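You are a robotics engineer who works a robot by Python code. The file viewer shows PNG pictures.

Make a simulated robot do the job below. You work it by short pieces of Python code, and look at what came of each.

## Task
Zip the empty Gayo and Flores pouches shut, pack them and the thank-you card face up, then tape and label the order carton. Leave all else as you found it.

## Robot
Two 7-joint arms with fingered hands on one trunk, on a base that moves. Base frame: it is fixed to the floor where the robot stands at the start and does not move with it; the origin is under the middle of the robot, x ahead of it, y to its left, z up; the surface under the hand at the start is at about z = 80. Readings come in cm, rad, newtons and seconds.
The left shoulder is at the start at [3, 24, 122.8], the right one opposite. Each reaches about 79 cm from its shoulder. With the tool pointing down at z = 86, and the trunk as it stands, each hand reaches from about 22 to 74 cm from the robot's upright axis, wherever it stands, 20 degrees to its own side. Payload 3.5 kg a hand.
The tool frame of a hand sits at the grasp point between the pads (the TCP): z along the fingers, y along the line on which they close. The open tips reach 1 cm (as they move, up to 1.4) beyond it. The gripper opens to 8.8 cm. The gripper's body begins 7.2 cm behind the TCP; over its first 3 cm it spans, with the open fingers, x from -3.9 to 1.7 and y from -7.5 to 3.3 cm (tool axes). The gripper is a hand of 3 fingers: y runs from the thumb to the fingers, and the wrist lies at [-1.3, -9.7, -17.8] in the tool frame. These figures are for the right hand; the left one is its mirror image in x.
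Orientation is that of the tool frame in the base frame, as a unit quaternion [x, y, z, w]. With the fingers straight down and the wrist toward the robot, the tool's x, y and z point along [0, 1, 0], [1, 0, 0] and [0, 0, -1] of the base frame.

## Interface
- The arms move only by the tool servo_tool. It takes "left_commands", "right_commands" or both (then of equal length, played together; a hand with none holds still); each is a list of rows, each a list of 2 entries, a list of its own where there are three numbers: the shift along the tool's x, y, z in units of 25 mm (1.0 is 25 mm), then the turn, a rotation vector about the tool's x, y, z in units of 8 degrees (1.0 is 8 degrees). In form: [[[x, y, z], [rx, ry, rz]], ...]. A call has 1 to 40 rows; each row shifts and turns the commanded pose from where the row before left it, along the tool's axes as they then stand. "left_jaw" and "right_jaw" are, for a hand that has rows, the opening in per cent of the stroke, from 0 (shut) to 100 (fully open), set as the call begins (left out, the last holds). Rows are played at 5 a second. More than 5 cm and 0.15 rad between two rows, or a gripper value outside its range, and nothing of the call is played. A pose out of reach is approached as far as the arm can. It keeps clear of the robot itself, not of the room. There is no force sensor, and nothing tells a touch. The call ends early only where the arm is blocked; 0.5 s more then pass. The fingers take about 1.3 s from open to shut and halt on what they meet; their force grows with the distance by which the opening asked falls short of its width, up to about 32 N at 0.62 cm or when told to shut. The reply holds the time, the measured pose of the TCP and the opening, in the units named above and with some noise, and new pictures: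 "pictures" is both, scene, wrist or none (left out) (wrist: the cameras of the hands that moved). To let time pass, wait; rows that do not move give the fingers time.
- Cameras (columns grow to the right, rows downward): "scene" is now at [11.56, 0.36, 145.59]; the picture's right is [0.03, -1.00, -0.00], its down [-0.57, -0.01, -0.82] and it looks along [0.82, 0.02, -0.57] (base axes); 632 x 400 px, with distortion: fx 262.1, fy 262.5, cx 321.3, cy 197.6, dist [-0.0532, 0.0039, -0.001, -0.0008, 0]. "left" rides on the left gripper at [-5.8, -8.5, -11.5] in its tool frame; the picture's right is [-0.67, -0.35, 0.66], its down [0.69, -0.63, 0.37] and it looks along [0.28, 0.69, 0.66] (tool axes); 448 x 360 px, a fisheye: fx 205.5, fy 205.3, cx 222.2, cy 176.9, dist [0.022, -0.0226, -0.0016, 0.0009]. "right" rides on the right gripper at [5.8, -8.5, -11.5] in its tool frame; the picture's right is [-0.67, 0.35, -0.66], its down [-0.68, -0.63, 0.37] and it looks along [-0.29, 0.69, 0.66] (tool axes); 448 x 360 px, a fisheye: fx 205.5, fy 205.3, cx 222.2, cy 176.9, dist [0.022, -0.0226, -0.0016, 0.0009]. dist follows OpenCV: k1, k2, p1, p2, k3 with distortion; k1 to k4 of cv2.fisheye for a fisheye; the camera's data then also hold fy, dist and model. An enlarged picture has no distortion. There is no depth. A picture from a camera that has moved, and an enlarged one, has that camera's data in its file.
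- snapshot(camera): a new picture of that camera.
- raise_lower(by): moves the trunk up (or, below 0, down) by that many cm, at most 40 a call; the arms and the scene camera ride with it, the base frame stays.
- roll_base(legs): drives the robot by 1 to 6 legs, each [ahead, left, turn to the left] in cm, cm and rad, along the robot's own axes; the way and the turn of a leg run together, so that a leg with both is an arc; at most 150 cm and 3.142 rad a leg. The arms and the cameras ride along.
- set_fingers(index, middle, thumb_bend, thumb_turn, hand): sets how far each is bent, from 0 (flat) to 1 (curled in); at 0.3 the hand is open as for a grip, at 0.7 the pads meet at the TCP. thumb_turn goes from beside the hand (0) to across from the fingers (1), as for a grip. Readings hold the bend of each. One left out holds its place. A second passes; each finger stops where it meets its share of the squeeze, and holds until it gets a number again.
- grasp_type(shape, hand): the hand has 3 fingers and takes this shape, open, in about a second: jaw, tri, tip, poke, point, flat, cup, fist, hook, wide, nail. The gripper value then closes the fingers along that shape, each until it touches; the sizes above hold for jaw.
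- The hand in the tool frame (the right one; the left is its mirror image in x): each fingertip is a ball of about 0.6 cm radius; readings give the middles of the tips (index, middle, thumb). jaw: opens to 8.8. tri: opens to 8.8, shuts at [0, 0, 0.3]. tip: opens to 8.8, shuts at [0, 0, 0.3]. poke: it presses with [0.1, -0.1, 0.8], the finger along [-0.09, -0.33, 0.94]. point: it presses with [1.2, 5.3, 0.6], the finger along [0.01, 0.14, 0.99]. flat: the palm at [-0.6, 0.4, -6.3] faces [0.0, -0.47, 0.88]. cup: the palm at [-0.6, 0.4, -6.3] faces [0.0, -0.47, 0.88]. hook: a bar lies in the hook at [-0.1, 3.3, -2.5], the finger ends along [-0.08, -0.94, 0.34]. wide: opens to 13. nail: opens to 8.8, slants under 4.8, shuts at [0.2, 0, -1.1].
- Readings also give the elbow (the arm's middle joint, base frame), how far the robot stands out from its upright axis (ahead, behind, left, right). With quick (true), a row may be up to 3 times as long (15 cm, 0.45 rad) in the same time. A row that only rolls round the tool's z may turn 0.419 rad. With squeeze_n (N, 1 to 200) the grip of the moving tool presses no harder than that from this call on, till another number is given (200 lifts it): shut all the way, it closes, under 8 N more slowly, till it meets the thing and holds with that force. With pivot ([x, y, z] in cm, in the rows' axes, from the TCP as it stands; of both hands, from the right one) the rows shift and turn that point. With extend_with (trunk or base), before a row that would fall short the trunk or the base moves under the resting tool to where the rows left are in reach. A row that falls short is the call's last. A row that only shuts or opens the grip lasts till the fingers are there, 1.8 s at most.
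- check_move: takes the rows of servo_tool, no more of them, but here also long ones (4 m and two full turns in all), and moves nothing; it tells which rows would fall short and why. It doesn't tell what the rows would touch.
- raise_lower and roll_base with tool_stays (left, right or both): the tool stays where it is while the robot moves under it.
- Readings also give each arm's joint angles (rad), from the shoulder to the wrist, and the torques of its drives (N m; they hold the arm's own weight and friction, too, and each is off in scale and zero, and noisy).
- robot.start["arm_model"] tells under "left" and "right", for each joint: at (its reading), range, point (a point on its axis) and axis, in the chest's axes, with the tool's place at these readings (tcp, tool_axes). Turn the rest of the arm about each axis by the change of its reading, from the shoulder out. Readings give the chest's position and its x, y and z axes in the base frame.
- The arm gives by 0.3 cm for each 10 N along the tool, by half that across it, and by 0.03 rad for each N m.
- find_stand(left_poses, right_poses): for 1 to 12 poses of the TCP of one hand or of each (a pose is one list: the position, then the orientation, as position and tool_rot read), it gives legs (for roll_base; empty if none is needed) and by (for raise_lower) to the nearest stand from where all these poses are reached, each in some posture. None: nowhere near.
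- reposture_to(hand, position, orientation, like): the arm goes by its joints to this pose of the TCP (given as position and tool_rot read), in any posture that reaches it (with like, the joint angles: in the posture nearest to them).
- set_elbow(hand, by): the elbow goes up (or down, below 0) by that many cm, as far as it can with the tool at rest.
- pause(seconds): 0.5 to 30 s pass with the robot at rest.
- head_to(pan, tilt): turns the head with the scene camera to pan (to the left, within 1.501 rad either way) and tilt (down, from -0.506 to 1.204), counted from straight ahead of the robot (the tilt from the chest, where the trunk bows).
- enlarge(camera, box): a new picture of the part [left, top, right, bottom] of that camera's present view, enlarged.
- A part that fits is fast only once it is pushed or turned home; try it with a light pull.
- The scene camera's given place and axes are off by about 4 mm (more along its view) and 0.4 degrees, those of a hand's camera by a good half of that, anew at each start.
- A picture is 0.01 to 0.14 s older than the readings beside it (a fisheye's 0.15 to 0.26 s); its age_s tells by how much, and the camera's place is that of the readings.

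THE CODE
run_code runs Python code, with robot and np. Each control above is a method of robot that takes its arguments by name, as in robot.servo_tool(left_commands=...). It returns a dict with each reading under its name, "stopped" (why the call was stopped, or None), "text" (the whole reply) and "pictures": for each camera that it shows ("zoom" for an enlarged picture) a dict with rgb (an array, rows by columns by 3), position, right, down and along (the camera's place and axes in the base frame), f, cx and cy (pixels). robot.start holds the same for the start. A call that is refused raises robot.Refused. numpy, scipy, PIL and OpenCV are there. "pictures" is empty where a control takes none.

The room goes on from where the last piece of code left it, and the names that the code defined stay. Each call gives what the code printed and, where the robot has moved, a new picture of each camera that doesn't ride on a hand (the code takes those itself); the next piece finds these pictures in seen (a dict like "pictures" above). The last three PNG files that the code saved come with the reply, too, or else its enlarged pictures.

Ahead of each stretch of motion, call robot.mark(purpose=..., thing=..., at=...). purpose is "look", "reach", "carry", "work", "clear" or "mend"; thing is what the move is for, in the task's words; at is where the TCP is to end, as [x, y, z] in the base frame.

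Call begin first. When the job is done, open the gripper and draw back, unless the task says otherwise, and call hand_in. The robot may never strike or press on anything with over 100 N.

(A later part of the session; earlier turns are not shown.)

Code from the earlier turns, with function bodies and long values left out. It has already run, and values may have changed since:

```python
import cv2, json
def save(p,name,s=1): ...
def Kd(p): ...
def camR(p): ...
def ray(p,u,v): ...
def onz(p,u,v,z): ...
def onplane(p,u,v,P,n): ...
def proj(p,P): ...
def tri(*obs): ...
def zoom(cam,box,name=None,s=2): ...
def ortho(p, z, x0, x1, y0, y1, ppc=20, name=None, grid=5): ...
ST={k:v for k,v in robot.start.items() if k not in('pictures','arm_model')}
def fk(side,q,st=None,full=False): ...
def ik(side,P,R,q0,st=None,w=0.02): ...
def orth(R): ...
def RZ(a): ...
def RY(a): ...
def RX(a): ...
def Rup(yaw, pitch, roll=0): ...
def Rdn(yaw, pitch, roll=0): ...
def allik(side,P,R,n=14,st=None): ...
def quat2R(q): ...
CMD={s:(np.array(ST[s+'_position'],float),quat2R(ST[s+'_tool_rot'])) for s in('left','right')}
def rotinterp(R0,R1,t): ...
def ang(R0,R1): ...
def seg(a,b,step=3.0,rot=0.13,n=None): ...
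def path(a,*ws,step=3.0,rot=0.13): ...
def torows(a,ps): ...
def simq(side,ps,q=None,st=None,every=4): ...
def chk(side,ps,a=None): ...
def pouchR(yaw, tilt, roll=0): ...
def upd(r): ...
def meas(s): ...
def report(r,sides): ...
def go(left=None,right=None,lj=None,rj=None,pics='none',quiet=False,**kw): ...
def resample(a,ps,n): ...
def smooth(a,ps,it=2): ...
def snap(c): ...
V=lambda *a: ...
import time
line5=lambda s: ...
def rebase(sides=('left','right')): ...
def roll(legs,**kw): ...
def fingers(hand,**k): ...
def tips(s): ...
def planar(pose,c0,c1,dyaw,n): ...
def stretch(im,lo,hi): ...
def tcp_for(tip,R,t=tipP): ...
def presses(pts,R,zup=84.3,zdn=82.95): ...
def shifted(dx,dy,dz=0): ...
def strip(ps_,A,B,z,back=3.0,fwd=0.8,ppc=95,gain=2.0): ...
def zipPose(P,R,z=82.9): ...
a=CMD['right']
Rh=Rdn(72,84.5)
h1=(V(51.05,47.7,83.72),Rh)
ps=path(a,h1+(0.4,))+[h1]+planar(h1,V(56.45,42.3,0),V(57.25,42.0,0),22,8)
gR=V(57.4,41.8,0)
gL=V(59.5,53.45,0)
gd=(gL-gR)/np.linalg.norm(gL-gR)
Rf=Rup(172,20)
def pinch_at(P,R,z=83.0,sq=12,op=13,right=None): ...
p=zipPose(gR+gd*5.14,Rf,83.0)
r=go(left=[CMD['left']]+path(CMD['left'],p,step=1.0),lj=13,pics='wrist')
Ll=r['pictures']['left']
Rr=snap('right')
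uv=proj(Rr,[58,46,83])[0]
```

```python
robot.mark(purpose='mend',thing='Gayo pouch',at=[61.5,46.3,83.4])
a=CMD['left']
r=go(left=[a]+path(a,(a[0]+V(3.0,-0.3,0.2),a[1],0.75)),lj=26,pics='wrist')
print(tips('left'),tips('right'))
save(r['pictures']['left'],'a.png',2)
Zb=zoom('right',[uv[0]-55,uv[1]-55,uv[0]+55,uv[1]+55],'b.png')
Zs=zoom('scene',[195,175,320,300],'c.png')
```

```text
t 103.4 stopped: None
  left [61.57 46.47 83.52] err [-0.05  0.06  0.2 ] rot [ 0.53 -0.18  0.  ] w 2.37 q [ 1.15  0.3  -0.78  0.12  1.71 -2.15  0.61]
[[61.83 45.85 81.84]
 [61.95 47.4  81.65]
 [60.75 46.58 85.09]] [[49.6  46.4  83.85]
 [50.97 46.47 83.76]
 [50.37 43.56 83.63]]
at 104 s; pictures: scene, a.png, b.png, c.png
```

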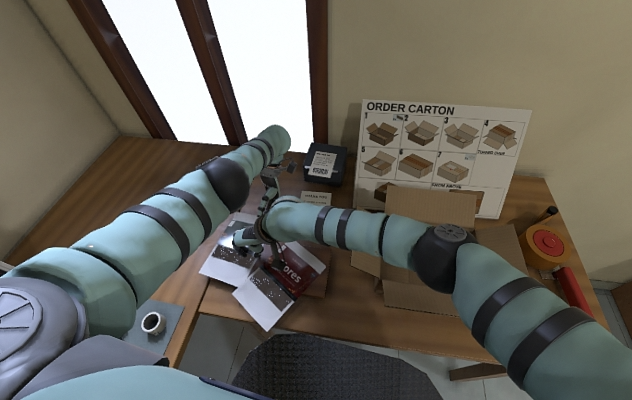

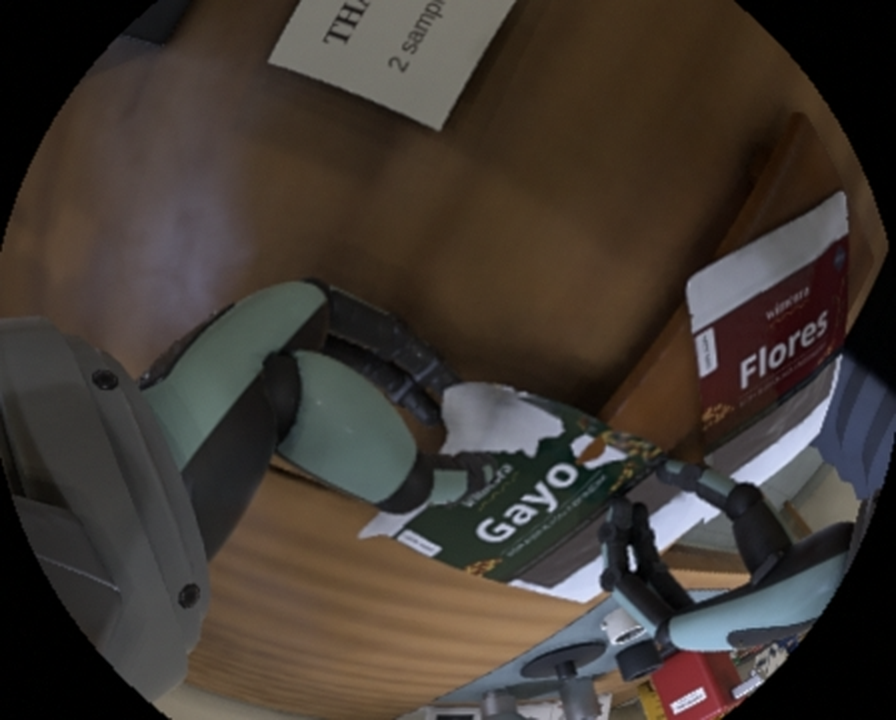

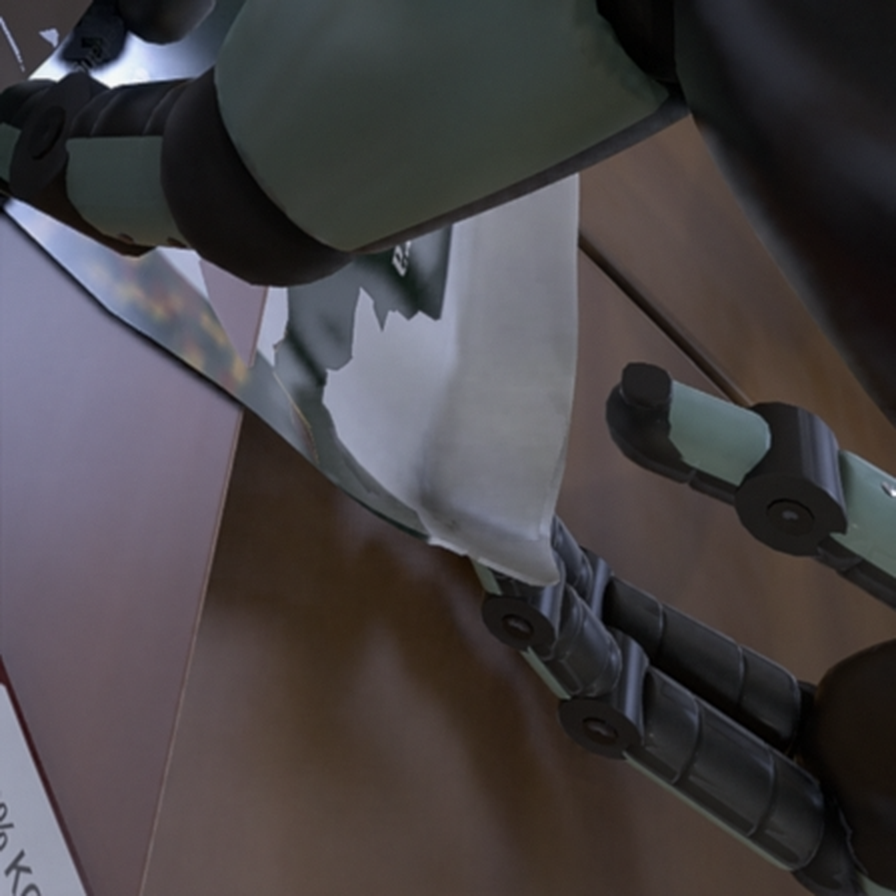

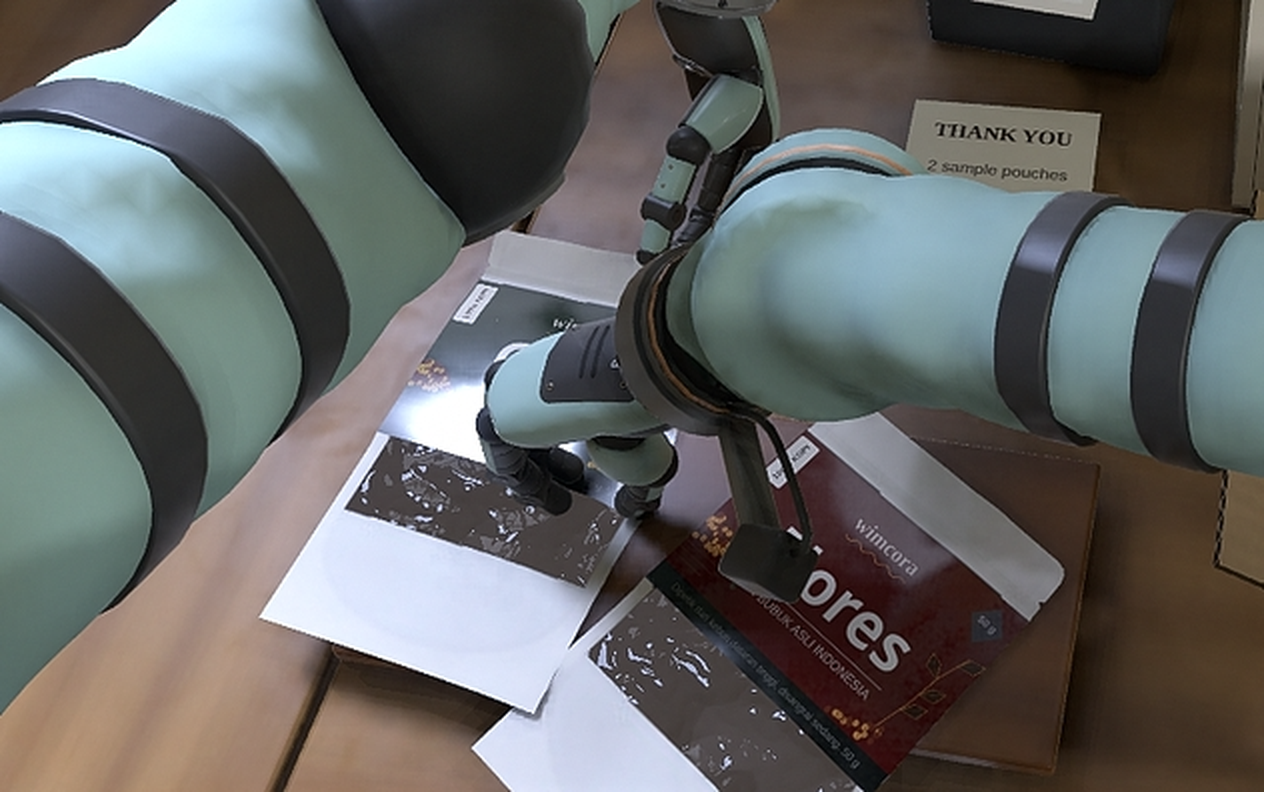

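```python
Za=zoom('left',[185,160,275,250],'a.png')
Zb=zoom('right',[uv[0]-25,uv[1]-25,uv[0]+50,uv[1]+50],'b.png')
ZP=zoom('scene',[175,200,340,345]); save(ortho(ZP,83.0,30,66,22,64,ppc=24,grid=2),'c.png')
```

```text
at 108 s; pictures: a.png, b.png, c.png
```

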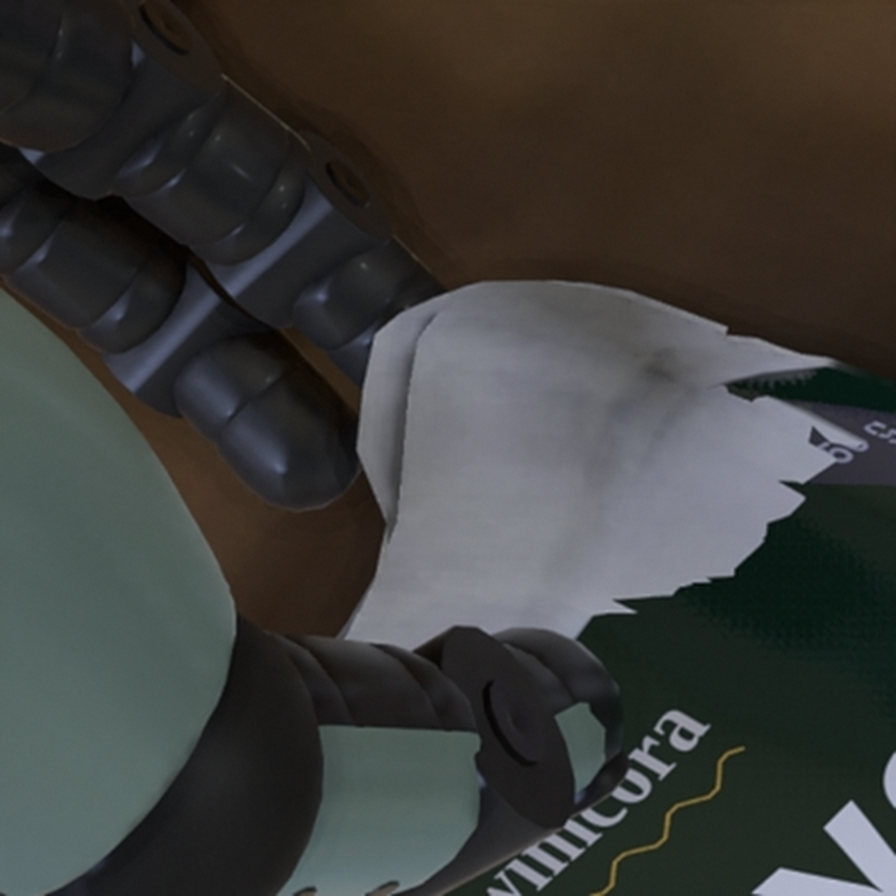

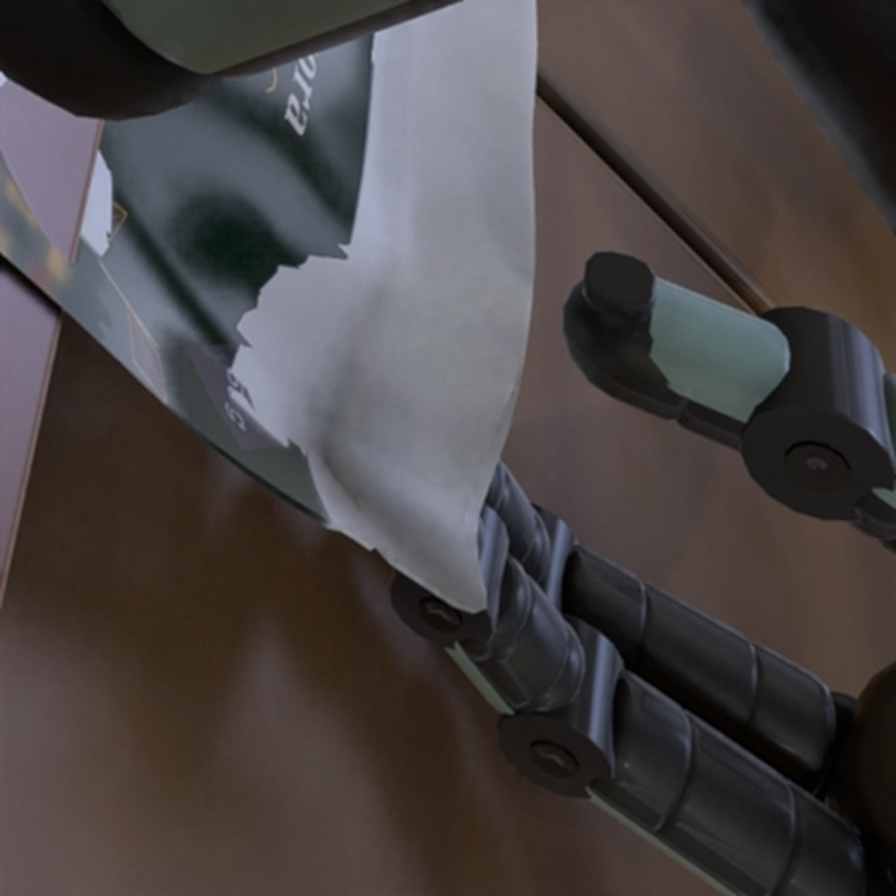

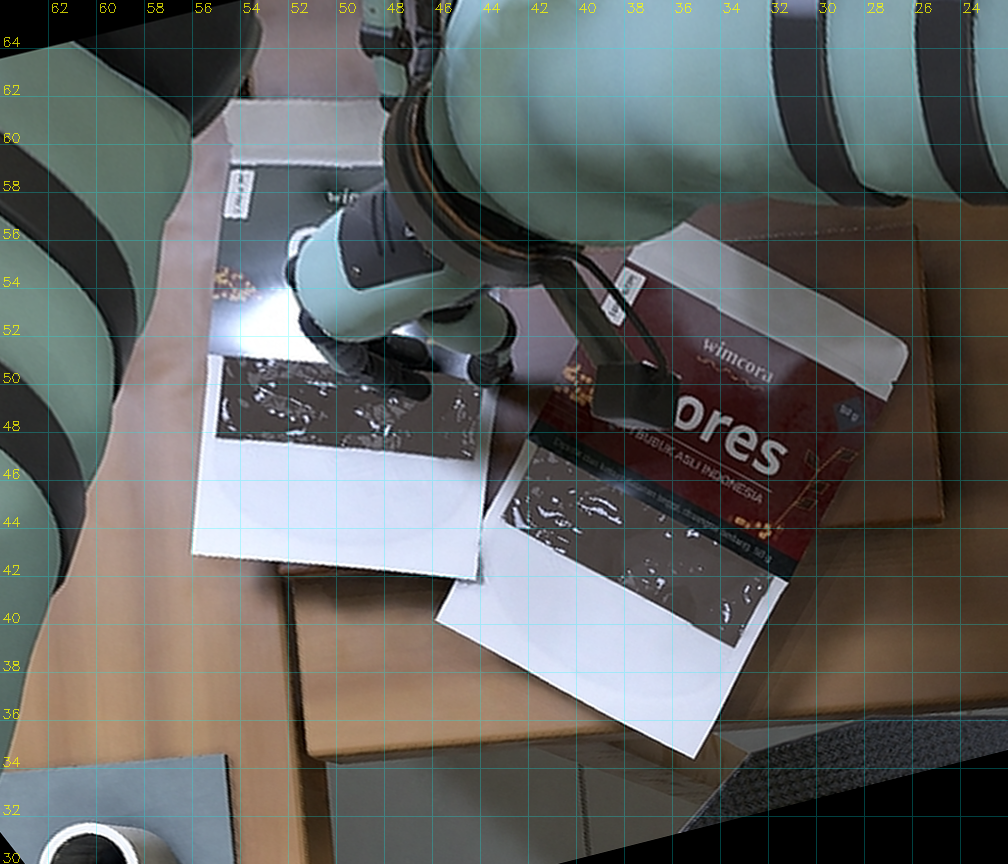

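```python
print('dimple',tri((Za,660,365),(Zb,345,460)),'notch',tri((Za,726,333),(Zb,378,549)),'corner',tri((Za,480,284),(Zb,480,611)),'50g',tri((Za,840,447),(Zb,240,385)))
T=tips('left'); print(T,proj(Za,T),proj(Zb,T))
```

```text
dimple (array([60.32, 44.89, 82.29]), np.float64(0.14)) notch (array([60.42, 44.06, 82.81]), np.float64(0.04)) corner (array([62.41, 44.61, 82.74]), np.float64(0.07)) 50g (array([58.46, 44.67, 82.32]), np.float64(0.07))
[[61.83 45.85 81.84]
 [61.95 47.4  81.65]
 [60.75 46.58 85.09]] [[436.93 356.91]
 [322.67 464.93]
 [555.77 738.63]] [[394.68 468.8 ]
 [400.3  353.86]
 [597.34 320.92]]
at 108 s; pictures: none, as the robot has not moved
```

```python
a=CMD['left']
ps=path(a,(a[0]+V(2.4,0,0.0),Rup(172,34),0.6))
r=go(left=ps,pics='wrist')
print(tips('left'),tips('right'))
Za=zoom('left',[185,150,305,270],'a.png')
Zb=zoom('right',[uv[0]-45,uv[1]-45,uv[0]+65,uv[1]+65],'b.png')
ZP=zoom('scene',[175,200,340,345]); save(ortho(ZP,83.0,30,66,22,64,ppc=24,grid=2),'c.png')
```

```text
t 109.0 stopped: None
  left [63.79 46.47 83.32] err [-0.23  0.06  0.  ] rot [ 0.33  0.3  -0.06] w 2.24 q [ 0.94  0.54 -0.73  0.79  1.75 -2.13  0.87]
[[64.38 45.96 81.79]
 [64.62 47.32 81.55]
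 [62.63 46.64 84.65]] [[49.61 46.44 84.07]
 [50.98 46.52 83.98]
 [50.36 43.62 83.78]]
at 110 s; pictures: scene, a.png, b.png, c.png
```

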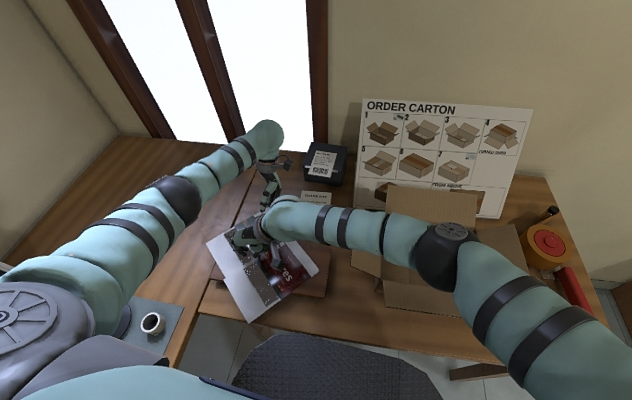

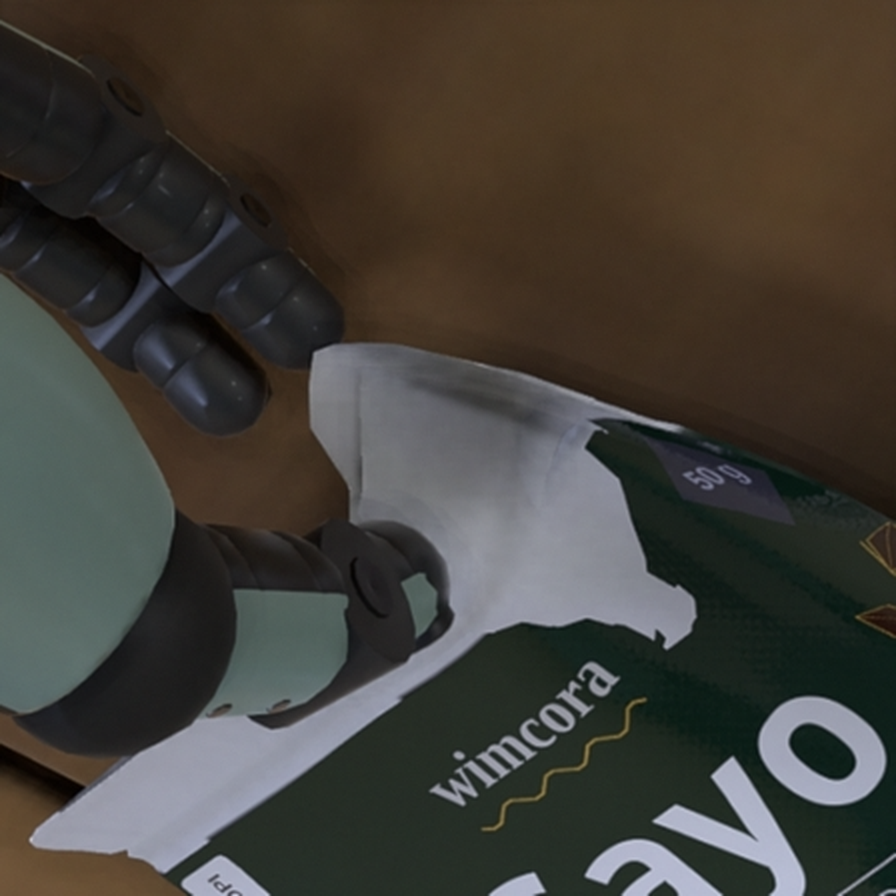

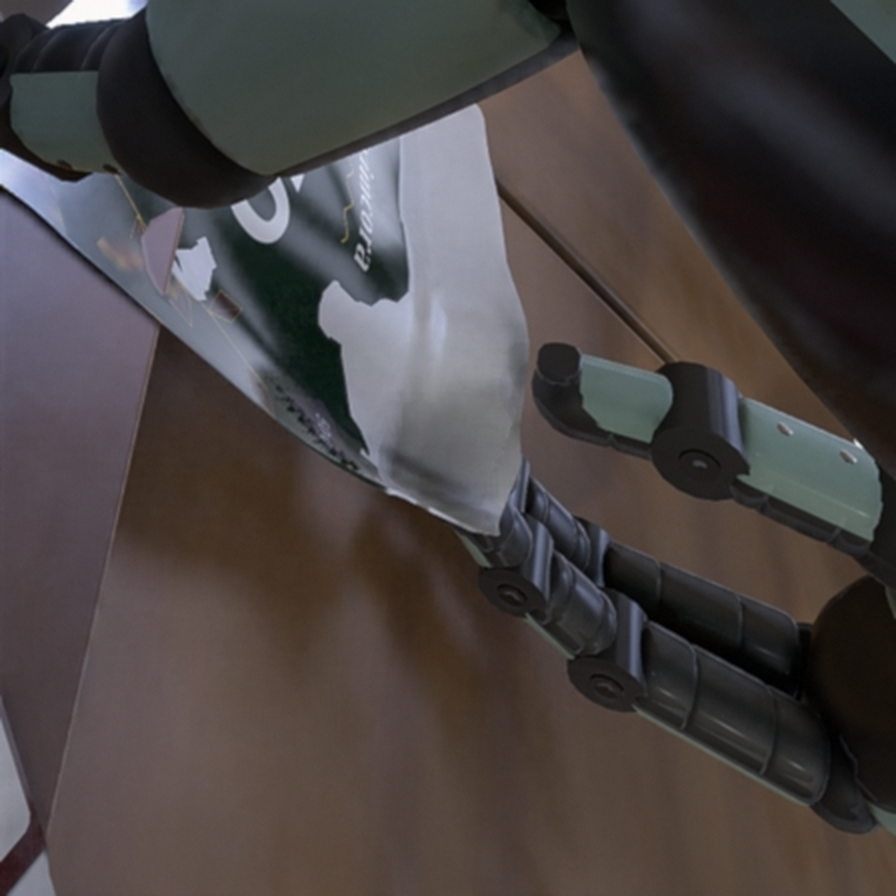

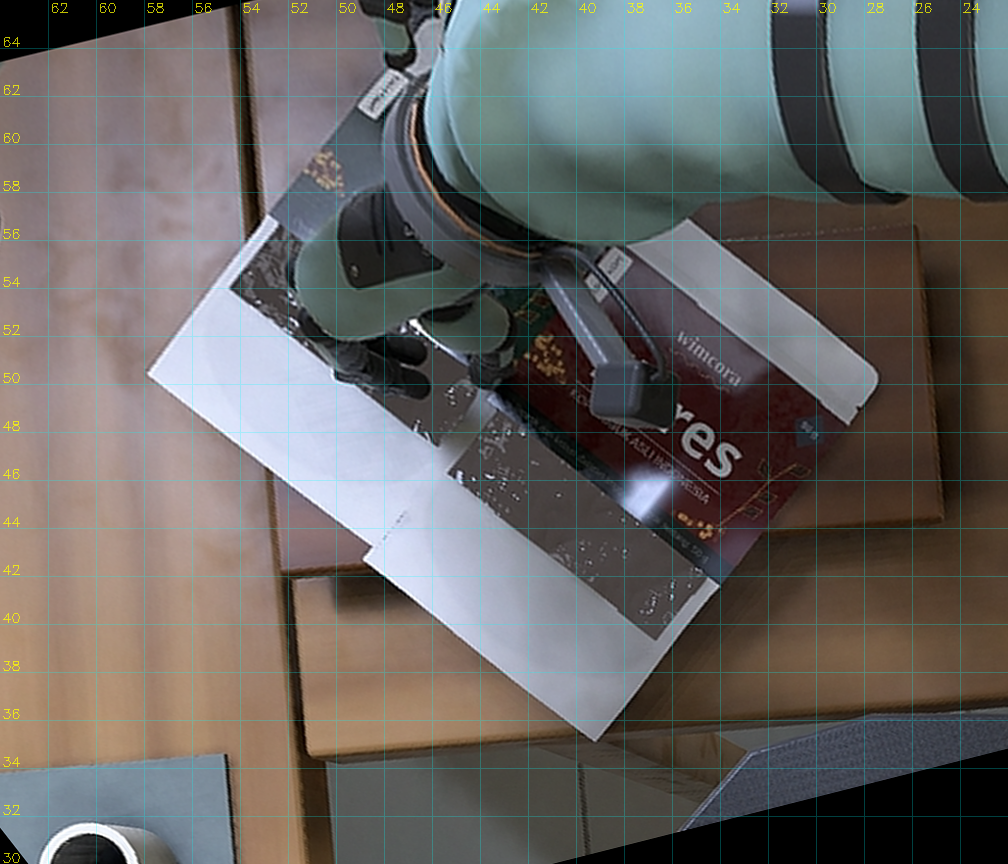

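```python
a=CMD['right']; b=CMD['left']
r=go(right=path(a,(a[0]+V(0,0,1.8),a[1],0.6)),left=path(b,(b[0]+V(0.3,1.5,3.5),Rup(172,40),1.2)),pics='wrist')
time.sleep(2)
Ll=snap('left'); Rr=snap('right'); save(Ll,'a.png',2); save(Rr,'b.png',2)
ZP=zoom('scene',[175,200,340,345]); save(ortho(ZP,83.0,30,66,22,64,ppc=24,grid=2),'c.png')
```

```text
t 114.6 stopped: None
  left [64.26 47.93 86.89] err [-0.06  0.02  0.07] rot [0.33 0.02 0.07] w 2.3 q [ 0.87  0.67 -0.65  1.06  1.78 -2.19  0.98]
  right [50.25 44.99 85.78] err [0.03 0.01 0.14] rot [ 0.12  0.16 -0.09] w 1.37 q [ 1.29 -0.14 -1.49  1.02  1.63 -0.67 -0.16]
at 115 s; pictures: scene, a.png, b.png, c.png
```

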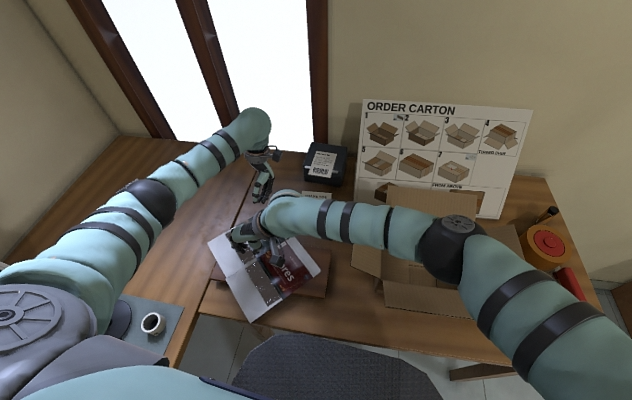

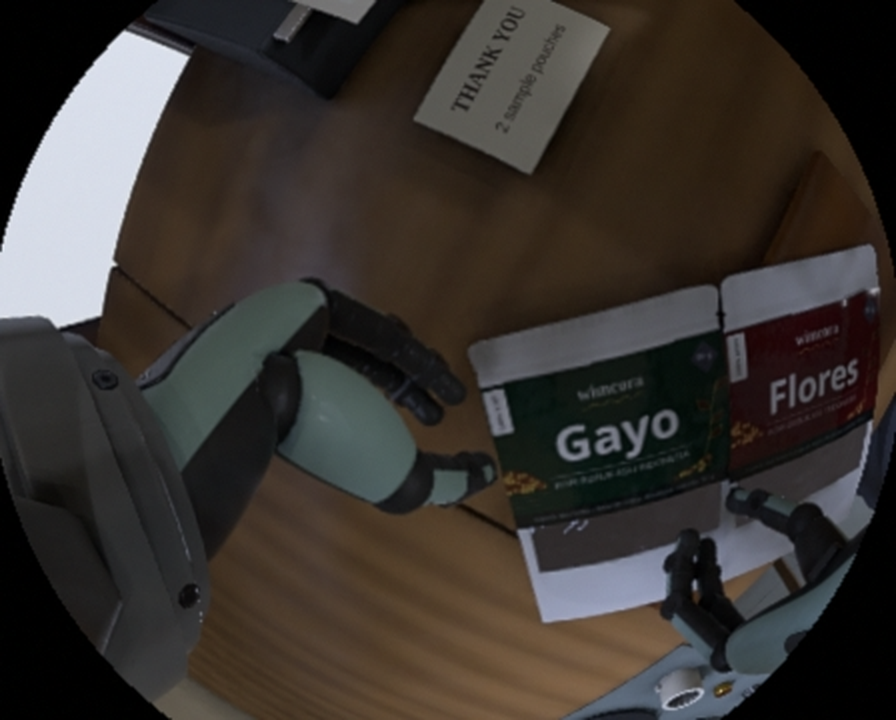

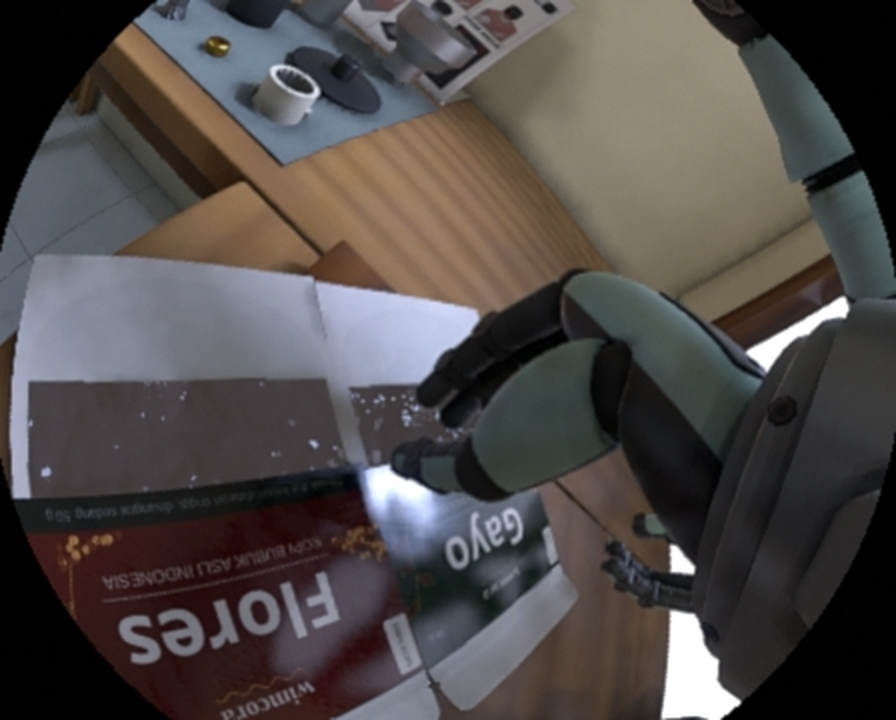

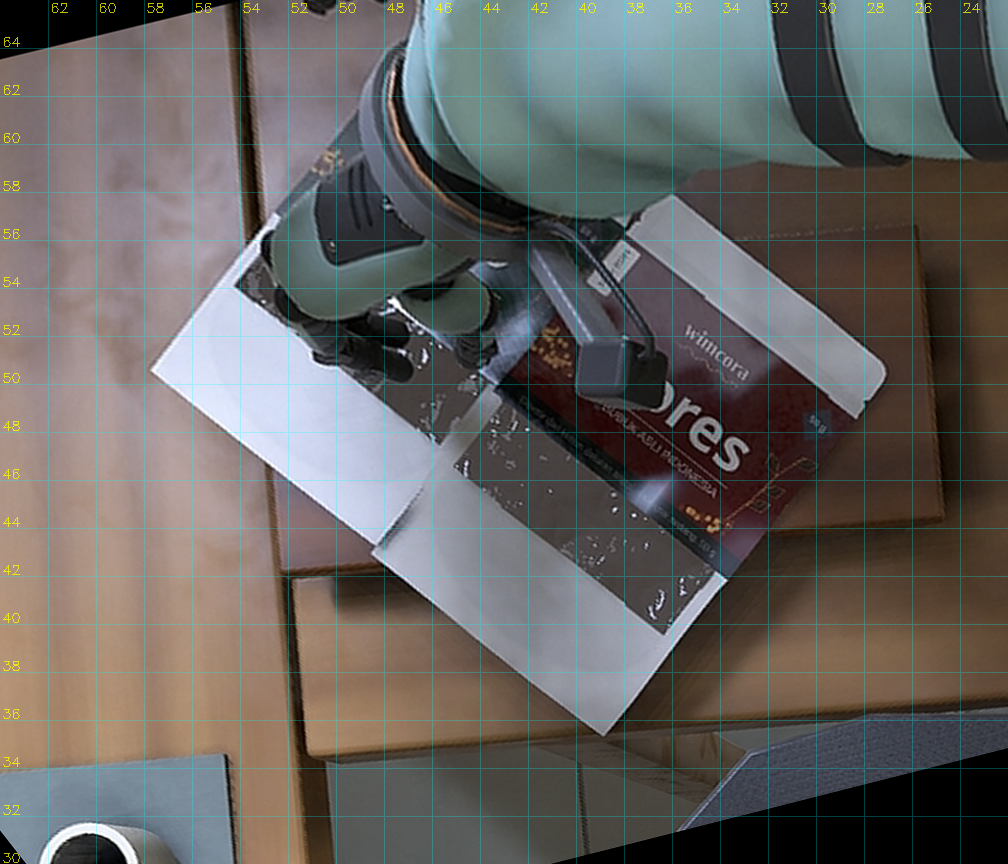

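```python
Za=zoom('left',[225,135,300,210]); Zb=zoom('left',[295,125,370,200]); Zc=zoom('left',[355,105,445,185])
A=onz(Ll,358,142,83.05);B=onz(Ll,234,172,83.05); print(A,B,Ll['position'])
save(strip([Za,Zb],A[:2],B[:2],83.05,gain=2.2),'a.png')
A2=onz(Ll,438,122,83.05);B2=onz(Ll,361,140,83.05); print(A2,B2)
save(strip([Zb,Zc],A2[:2],B2[:2],83.05,gain=2.2),'b.png')
save(np.clip(np.hstack([Za['rgb'],Zb['rgb']])*2.0,0,255).astype(np.uint8),'c.png')
```

```text
[58.33 36.84 83.05] [65.81 46.05 83.05] [ 66.78  41.55 100.82]
[50.49 27.01 83.05] [58.19 36.49 83.05]
at 115 s; pictures: a.png, b.png, c.png
```

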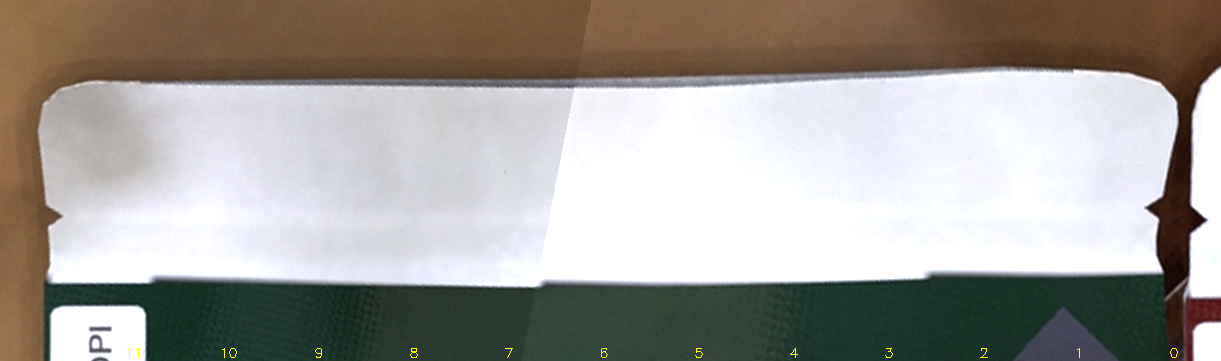

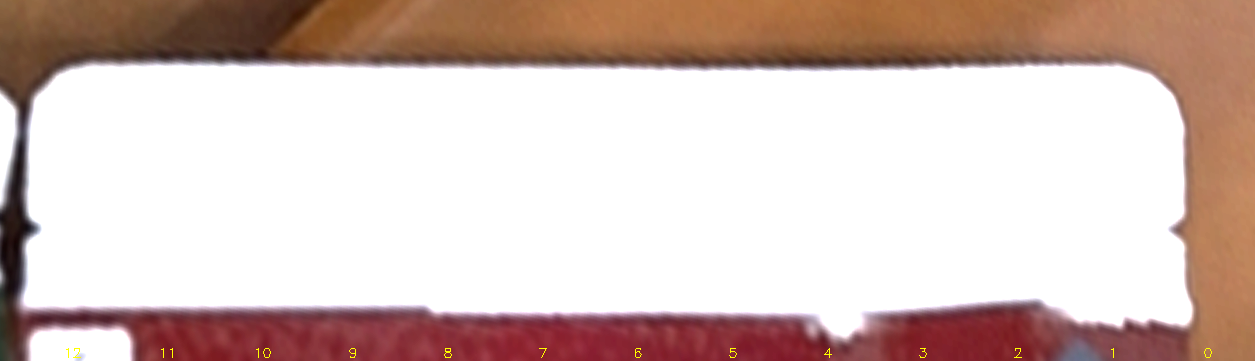

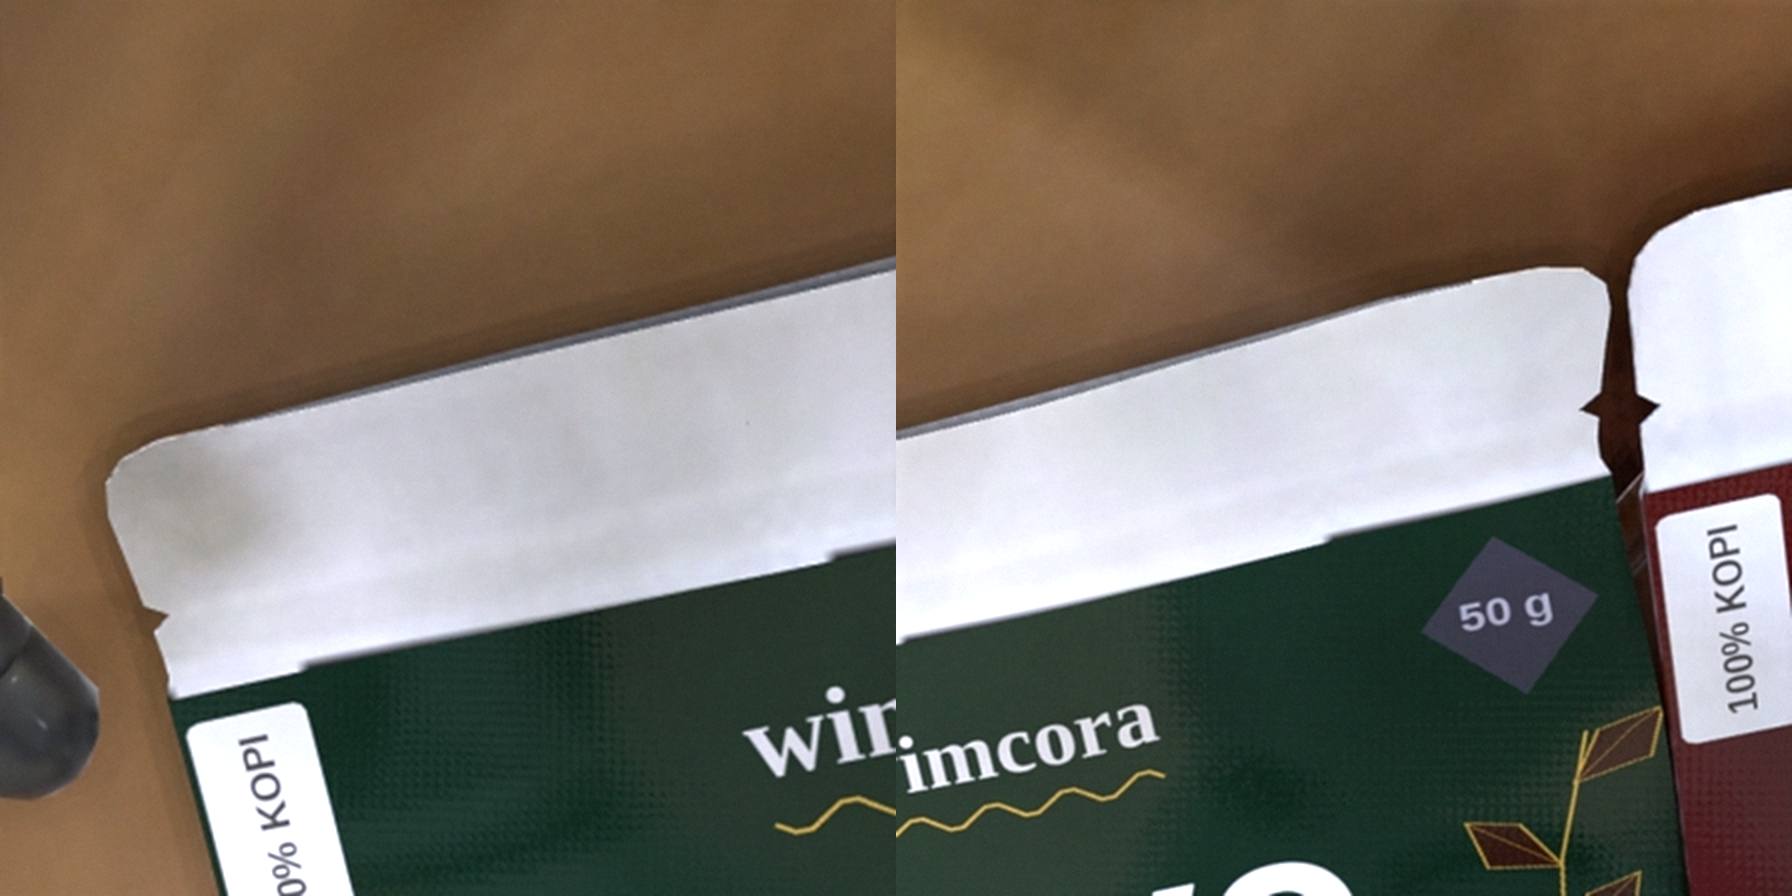

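```python
Zc1=zoom('left',[352,118,402,168]); Zc2=zoom('left',[392,108,442,158])
print(Zc1['f'],Zc2['f'])
save(np.clip(np.hstack([Zc1['rgb'],Zc2['rgb']])*1.3,0,255).astype(np.uint8),'a.png')
im=strip([Zc1,Zc2],A2[:2],B2[:2],83.05,gain=1.3,back=1.0,fwd=0.5)
save(cv2.resize(im,None,fx=1,fy=4,interpolation=cv2.INTER_CUBIC),'b.png')
im=strip([Za,Zb],A[:2],B[:2],83.05,gain=1.5,back=1.0,fwd=0.5)
save(cv2.resize(im,None,fx=1,fy=4,interpolation=cv2.INTER_CUBIC),'c.png')
```

```text
1731.0 442.6
at 115 s; pictures: a.png, b.png, c.png
```

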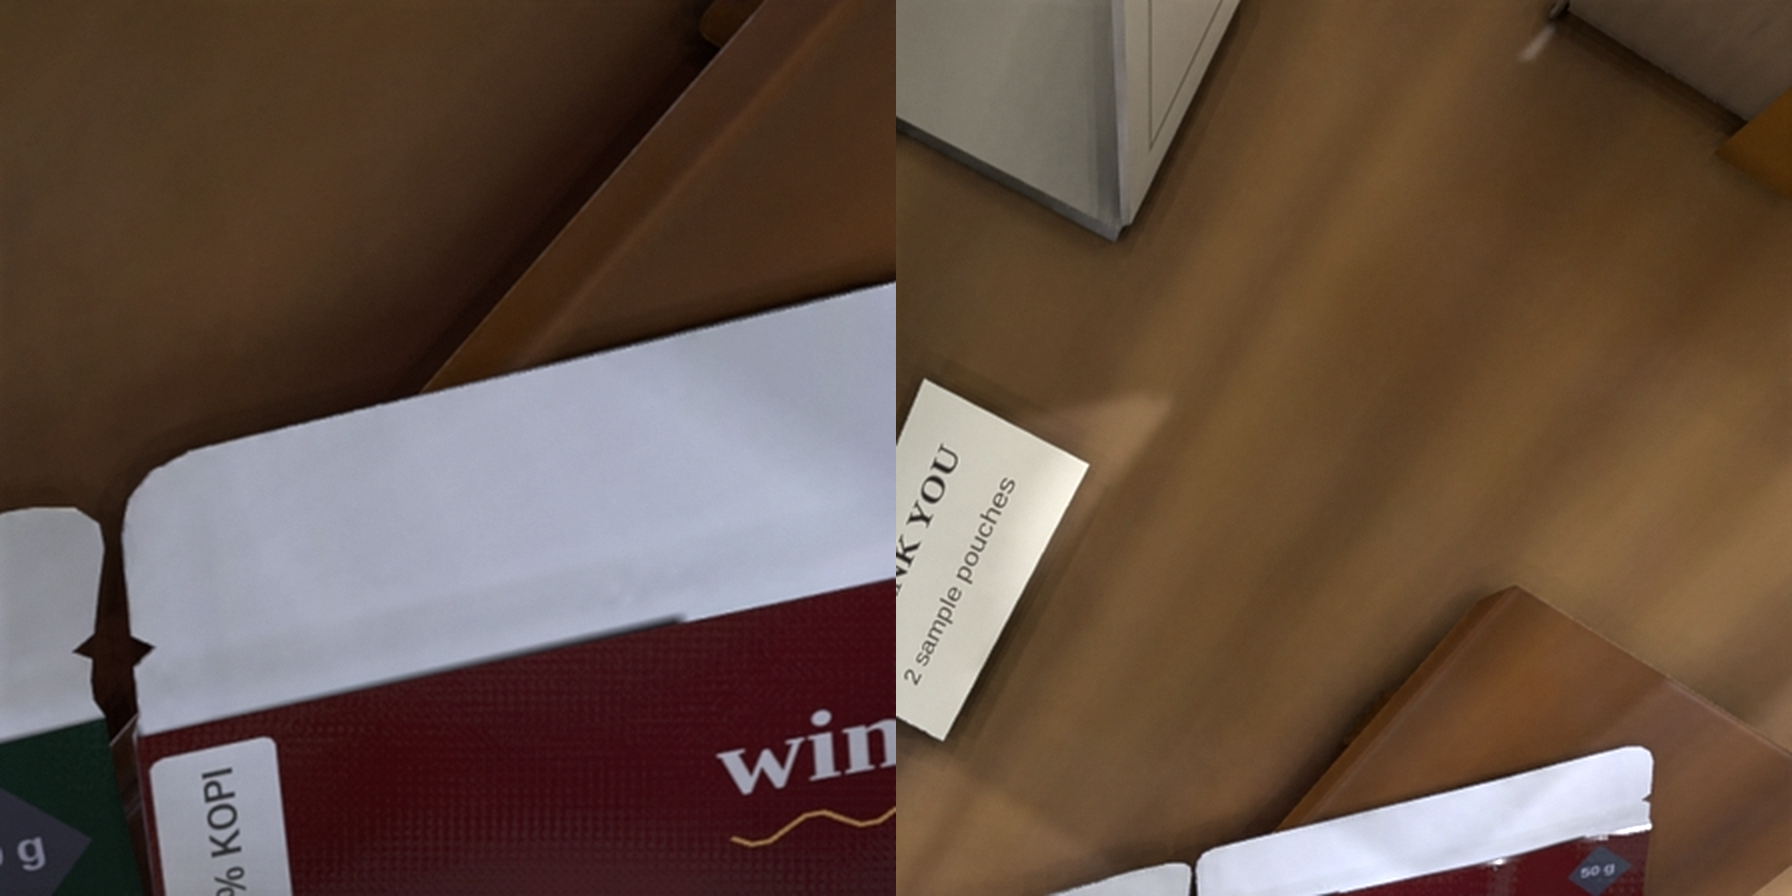

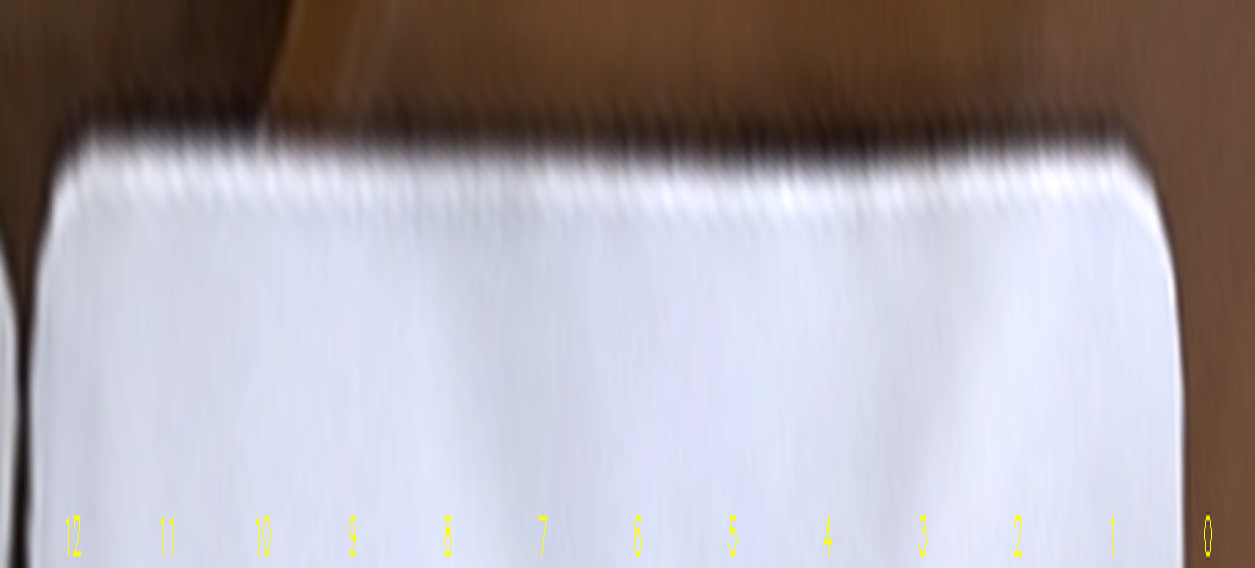

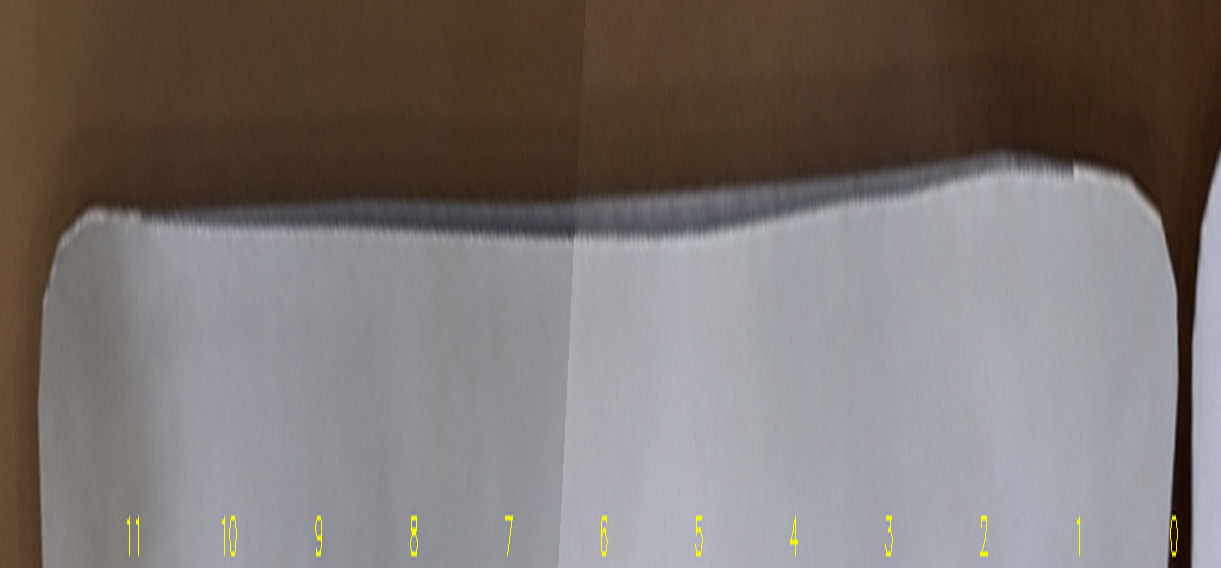

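```python
a=CMD['right']; Rh=Rdn(52,89.5)
s0=V(50.3,43.0,0)
ps=path(a,(s0+V(0,0,85.2),Rh,0.8))
h1=(s0+V(0,0,83.85),Rh)
ps2=path(ps[-1],h1+(0.45,))+[h1]+planar(h1,V(58.2,36.65,0),V(59.0,39.7,0),42,14)
r=chk('right',ps+ps2)
if 'every row' in r['text']:
    robot.mark(purpose='mend',thing='Gayo and Flores pouches',at=list(ps2[-1][0]))
    r=go(right=ps,rj=45)
    print(tips('right'),ST['right_fingertips'])
```

```text
every row is in reach
right fingertips at the last pose, as now bent (base frame): [[48.3, 40.5, 83.6], [49.7, 40.6, 83.5], [49.0, 37.6, 83.6]]
t 116.4 stopped: None
  right [50.26 43.2  85.35] err [-0.04  0.2   0.15] rot [ 0.18 -0.13 -0.17] w 3.68 q [ 1.25 -0.13 -1.53  1.26  0.87 -1.11  1.34]
[[51.47 45.59 84.98]
 [52.64 44.68 85.01]
 [48.59 41.12 85.  ]] [[0.53, 2.62, 0.4], [-0.95, 2.63, 0.37], [0.03, -2.67, 0.32]]
at 116 s; pictures: scene
```

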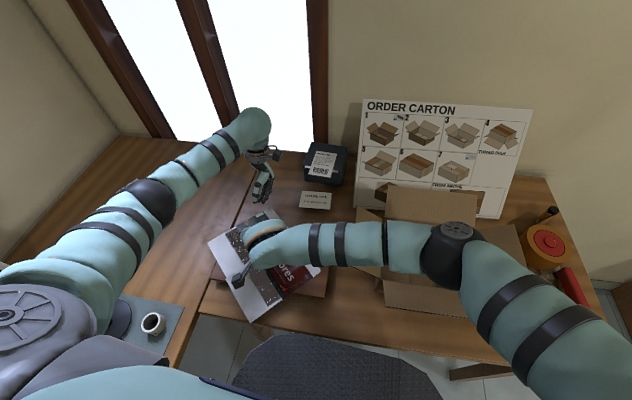

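```python
h1=(s0+V(0,0,83.72),Rh)
ps2=path(CMD['right'],h1+(0.5,))+[h1]+planar(h1,V(58.2,36.65,0),V(59.0,39.7,0),42,14)
r=go(right=ps2,pics='wrist')
print(tips('right'))
Ll=snap('left'); Rr=r['pictures']['right']
save(np.hstack([ortho(p,83.05,36,64,24,56,ppc=20,grid=2) for p in(Ll,Rr)]),'a.png')
save(Ll,'b.png',2)
```

```text
t 120.5 stopped: None
  right [48.78 39.17 83.84] err [-0.1   0.04  0.12] rot [ 0.53  0.   -0.1 ] w 4.0 q [ 1.34  0.02 -1.65  1.28  1.49 -0.62  0.09]
[[48.07 41.75 83.49]
 [49.53 41.82 83.59]
 [49.   36.44 83.64]]
at 121 s; pictures: scene, a.png, b.png
```

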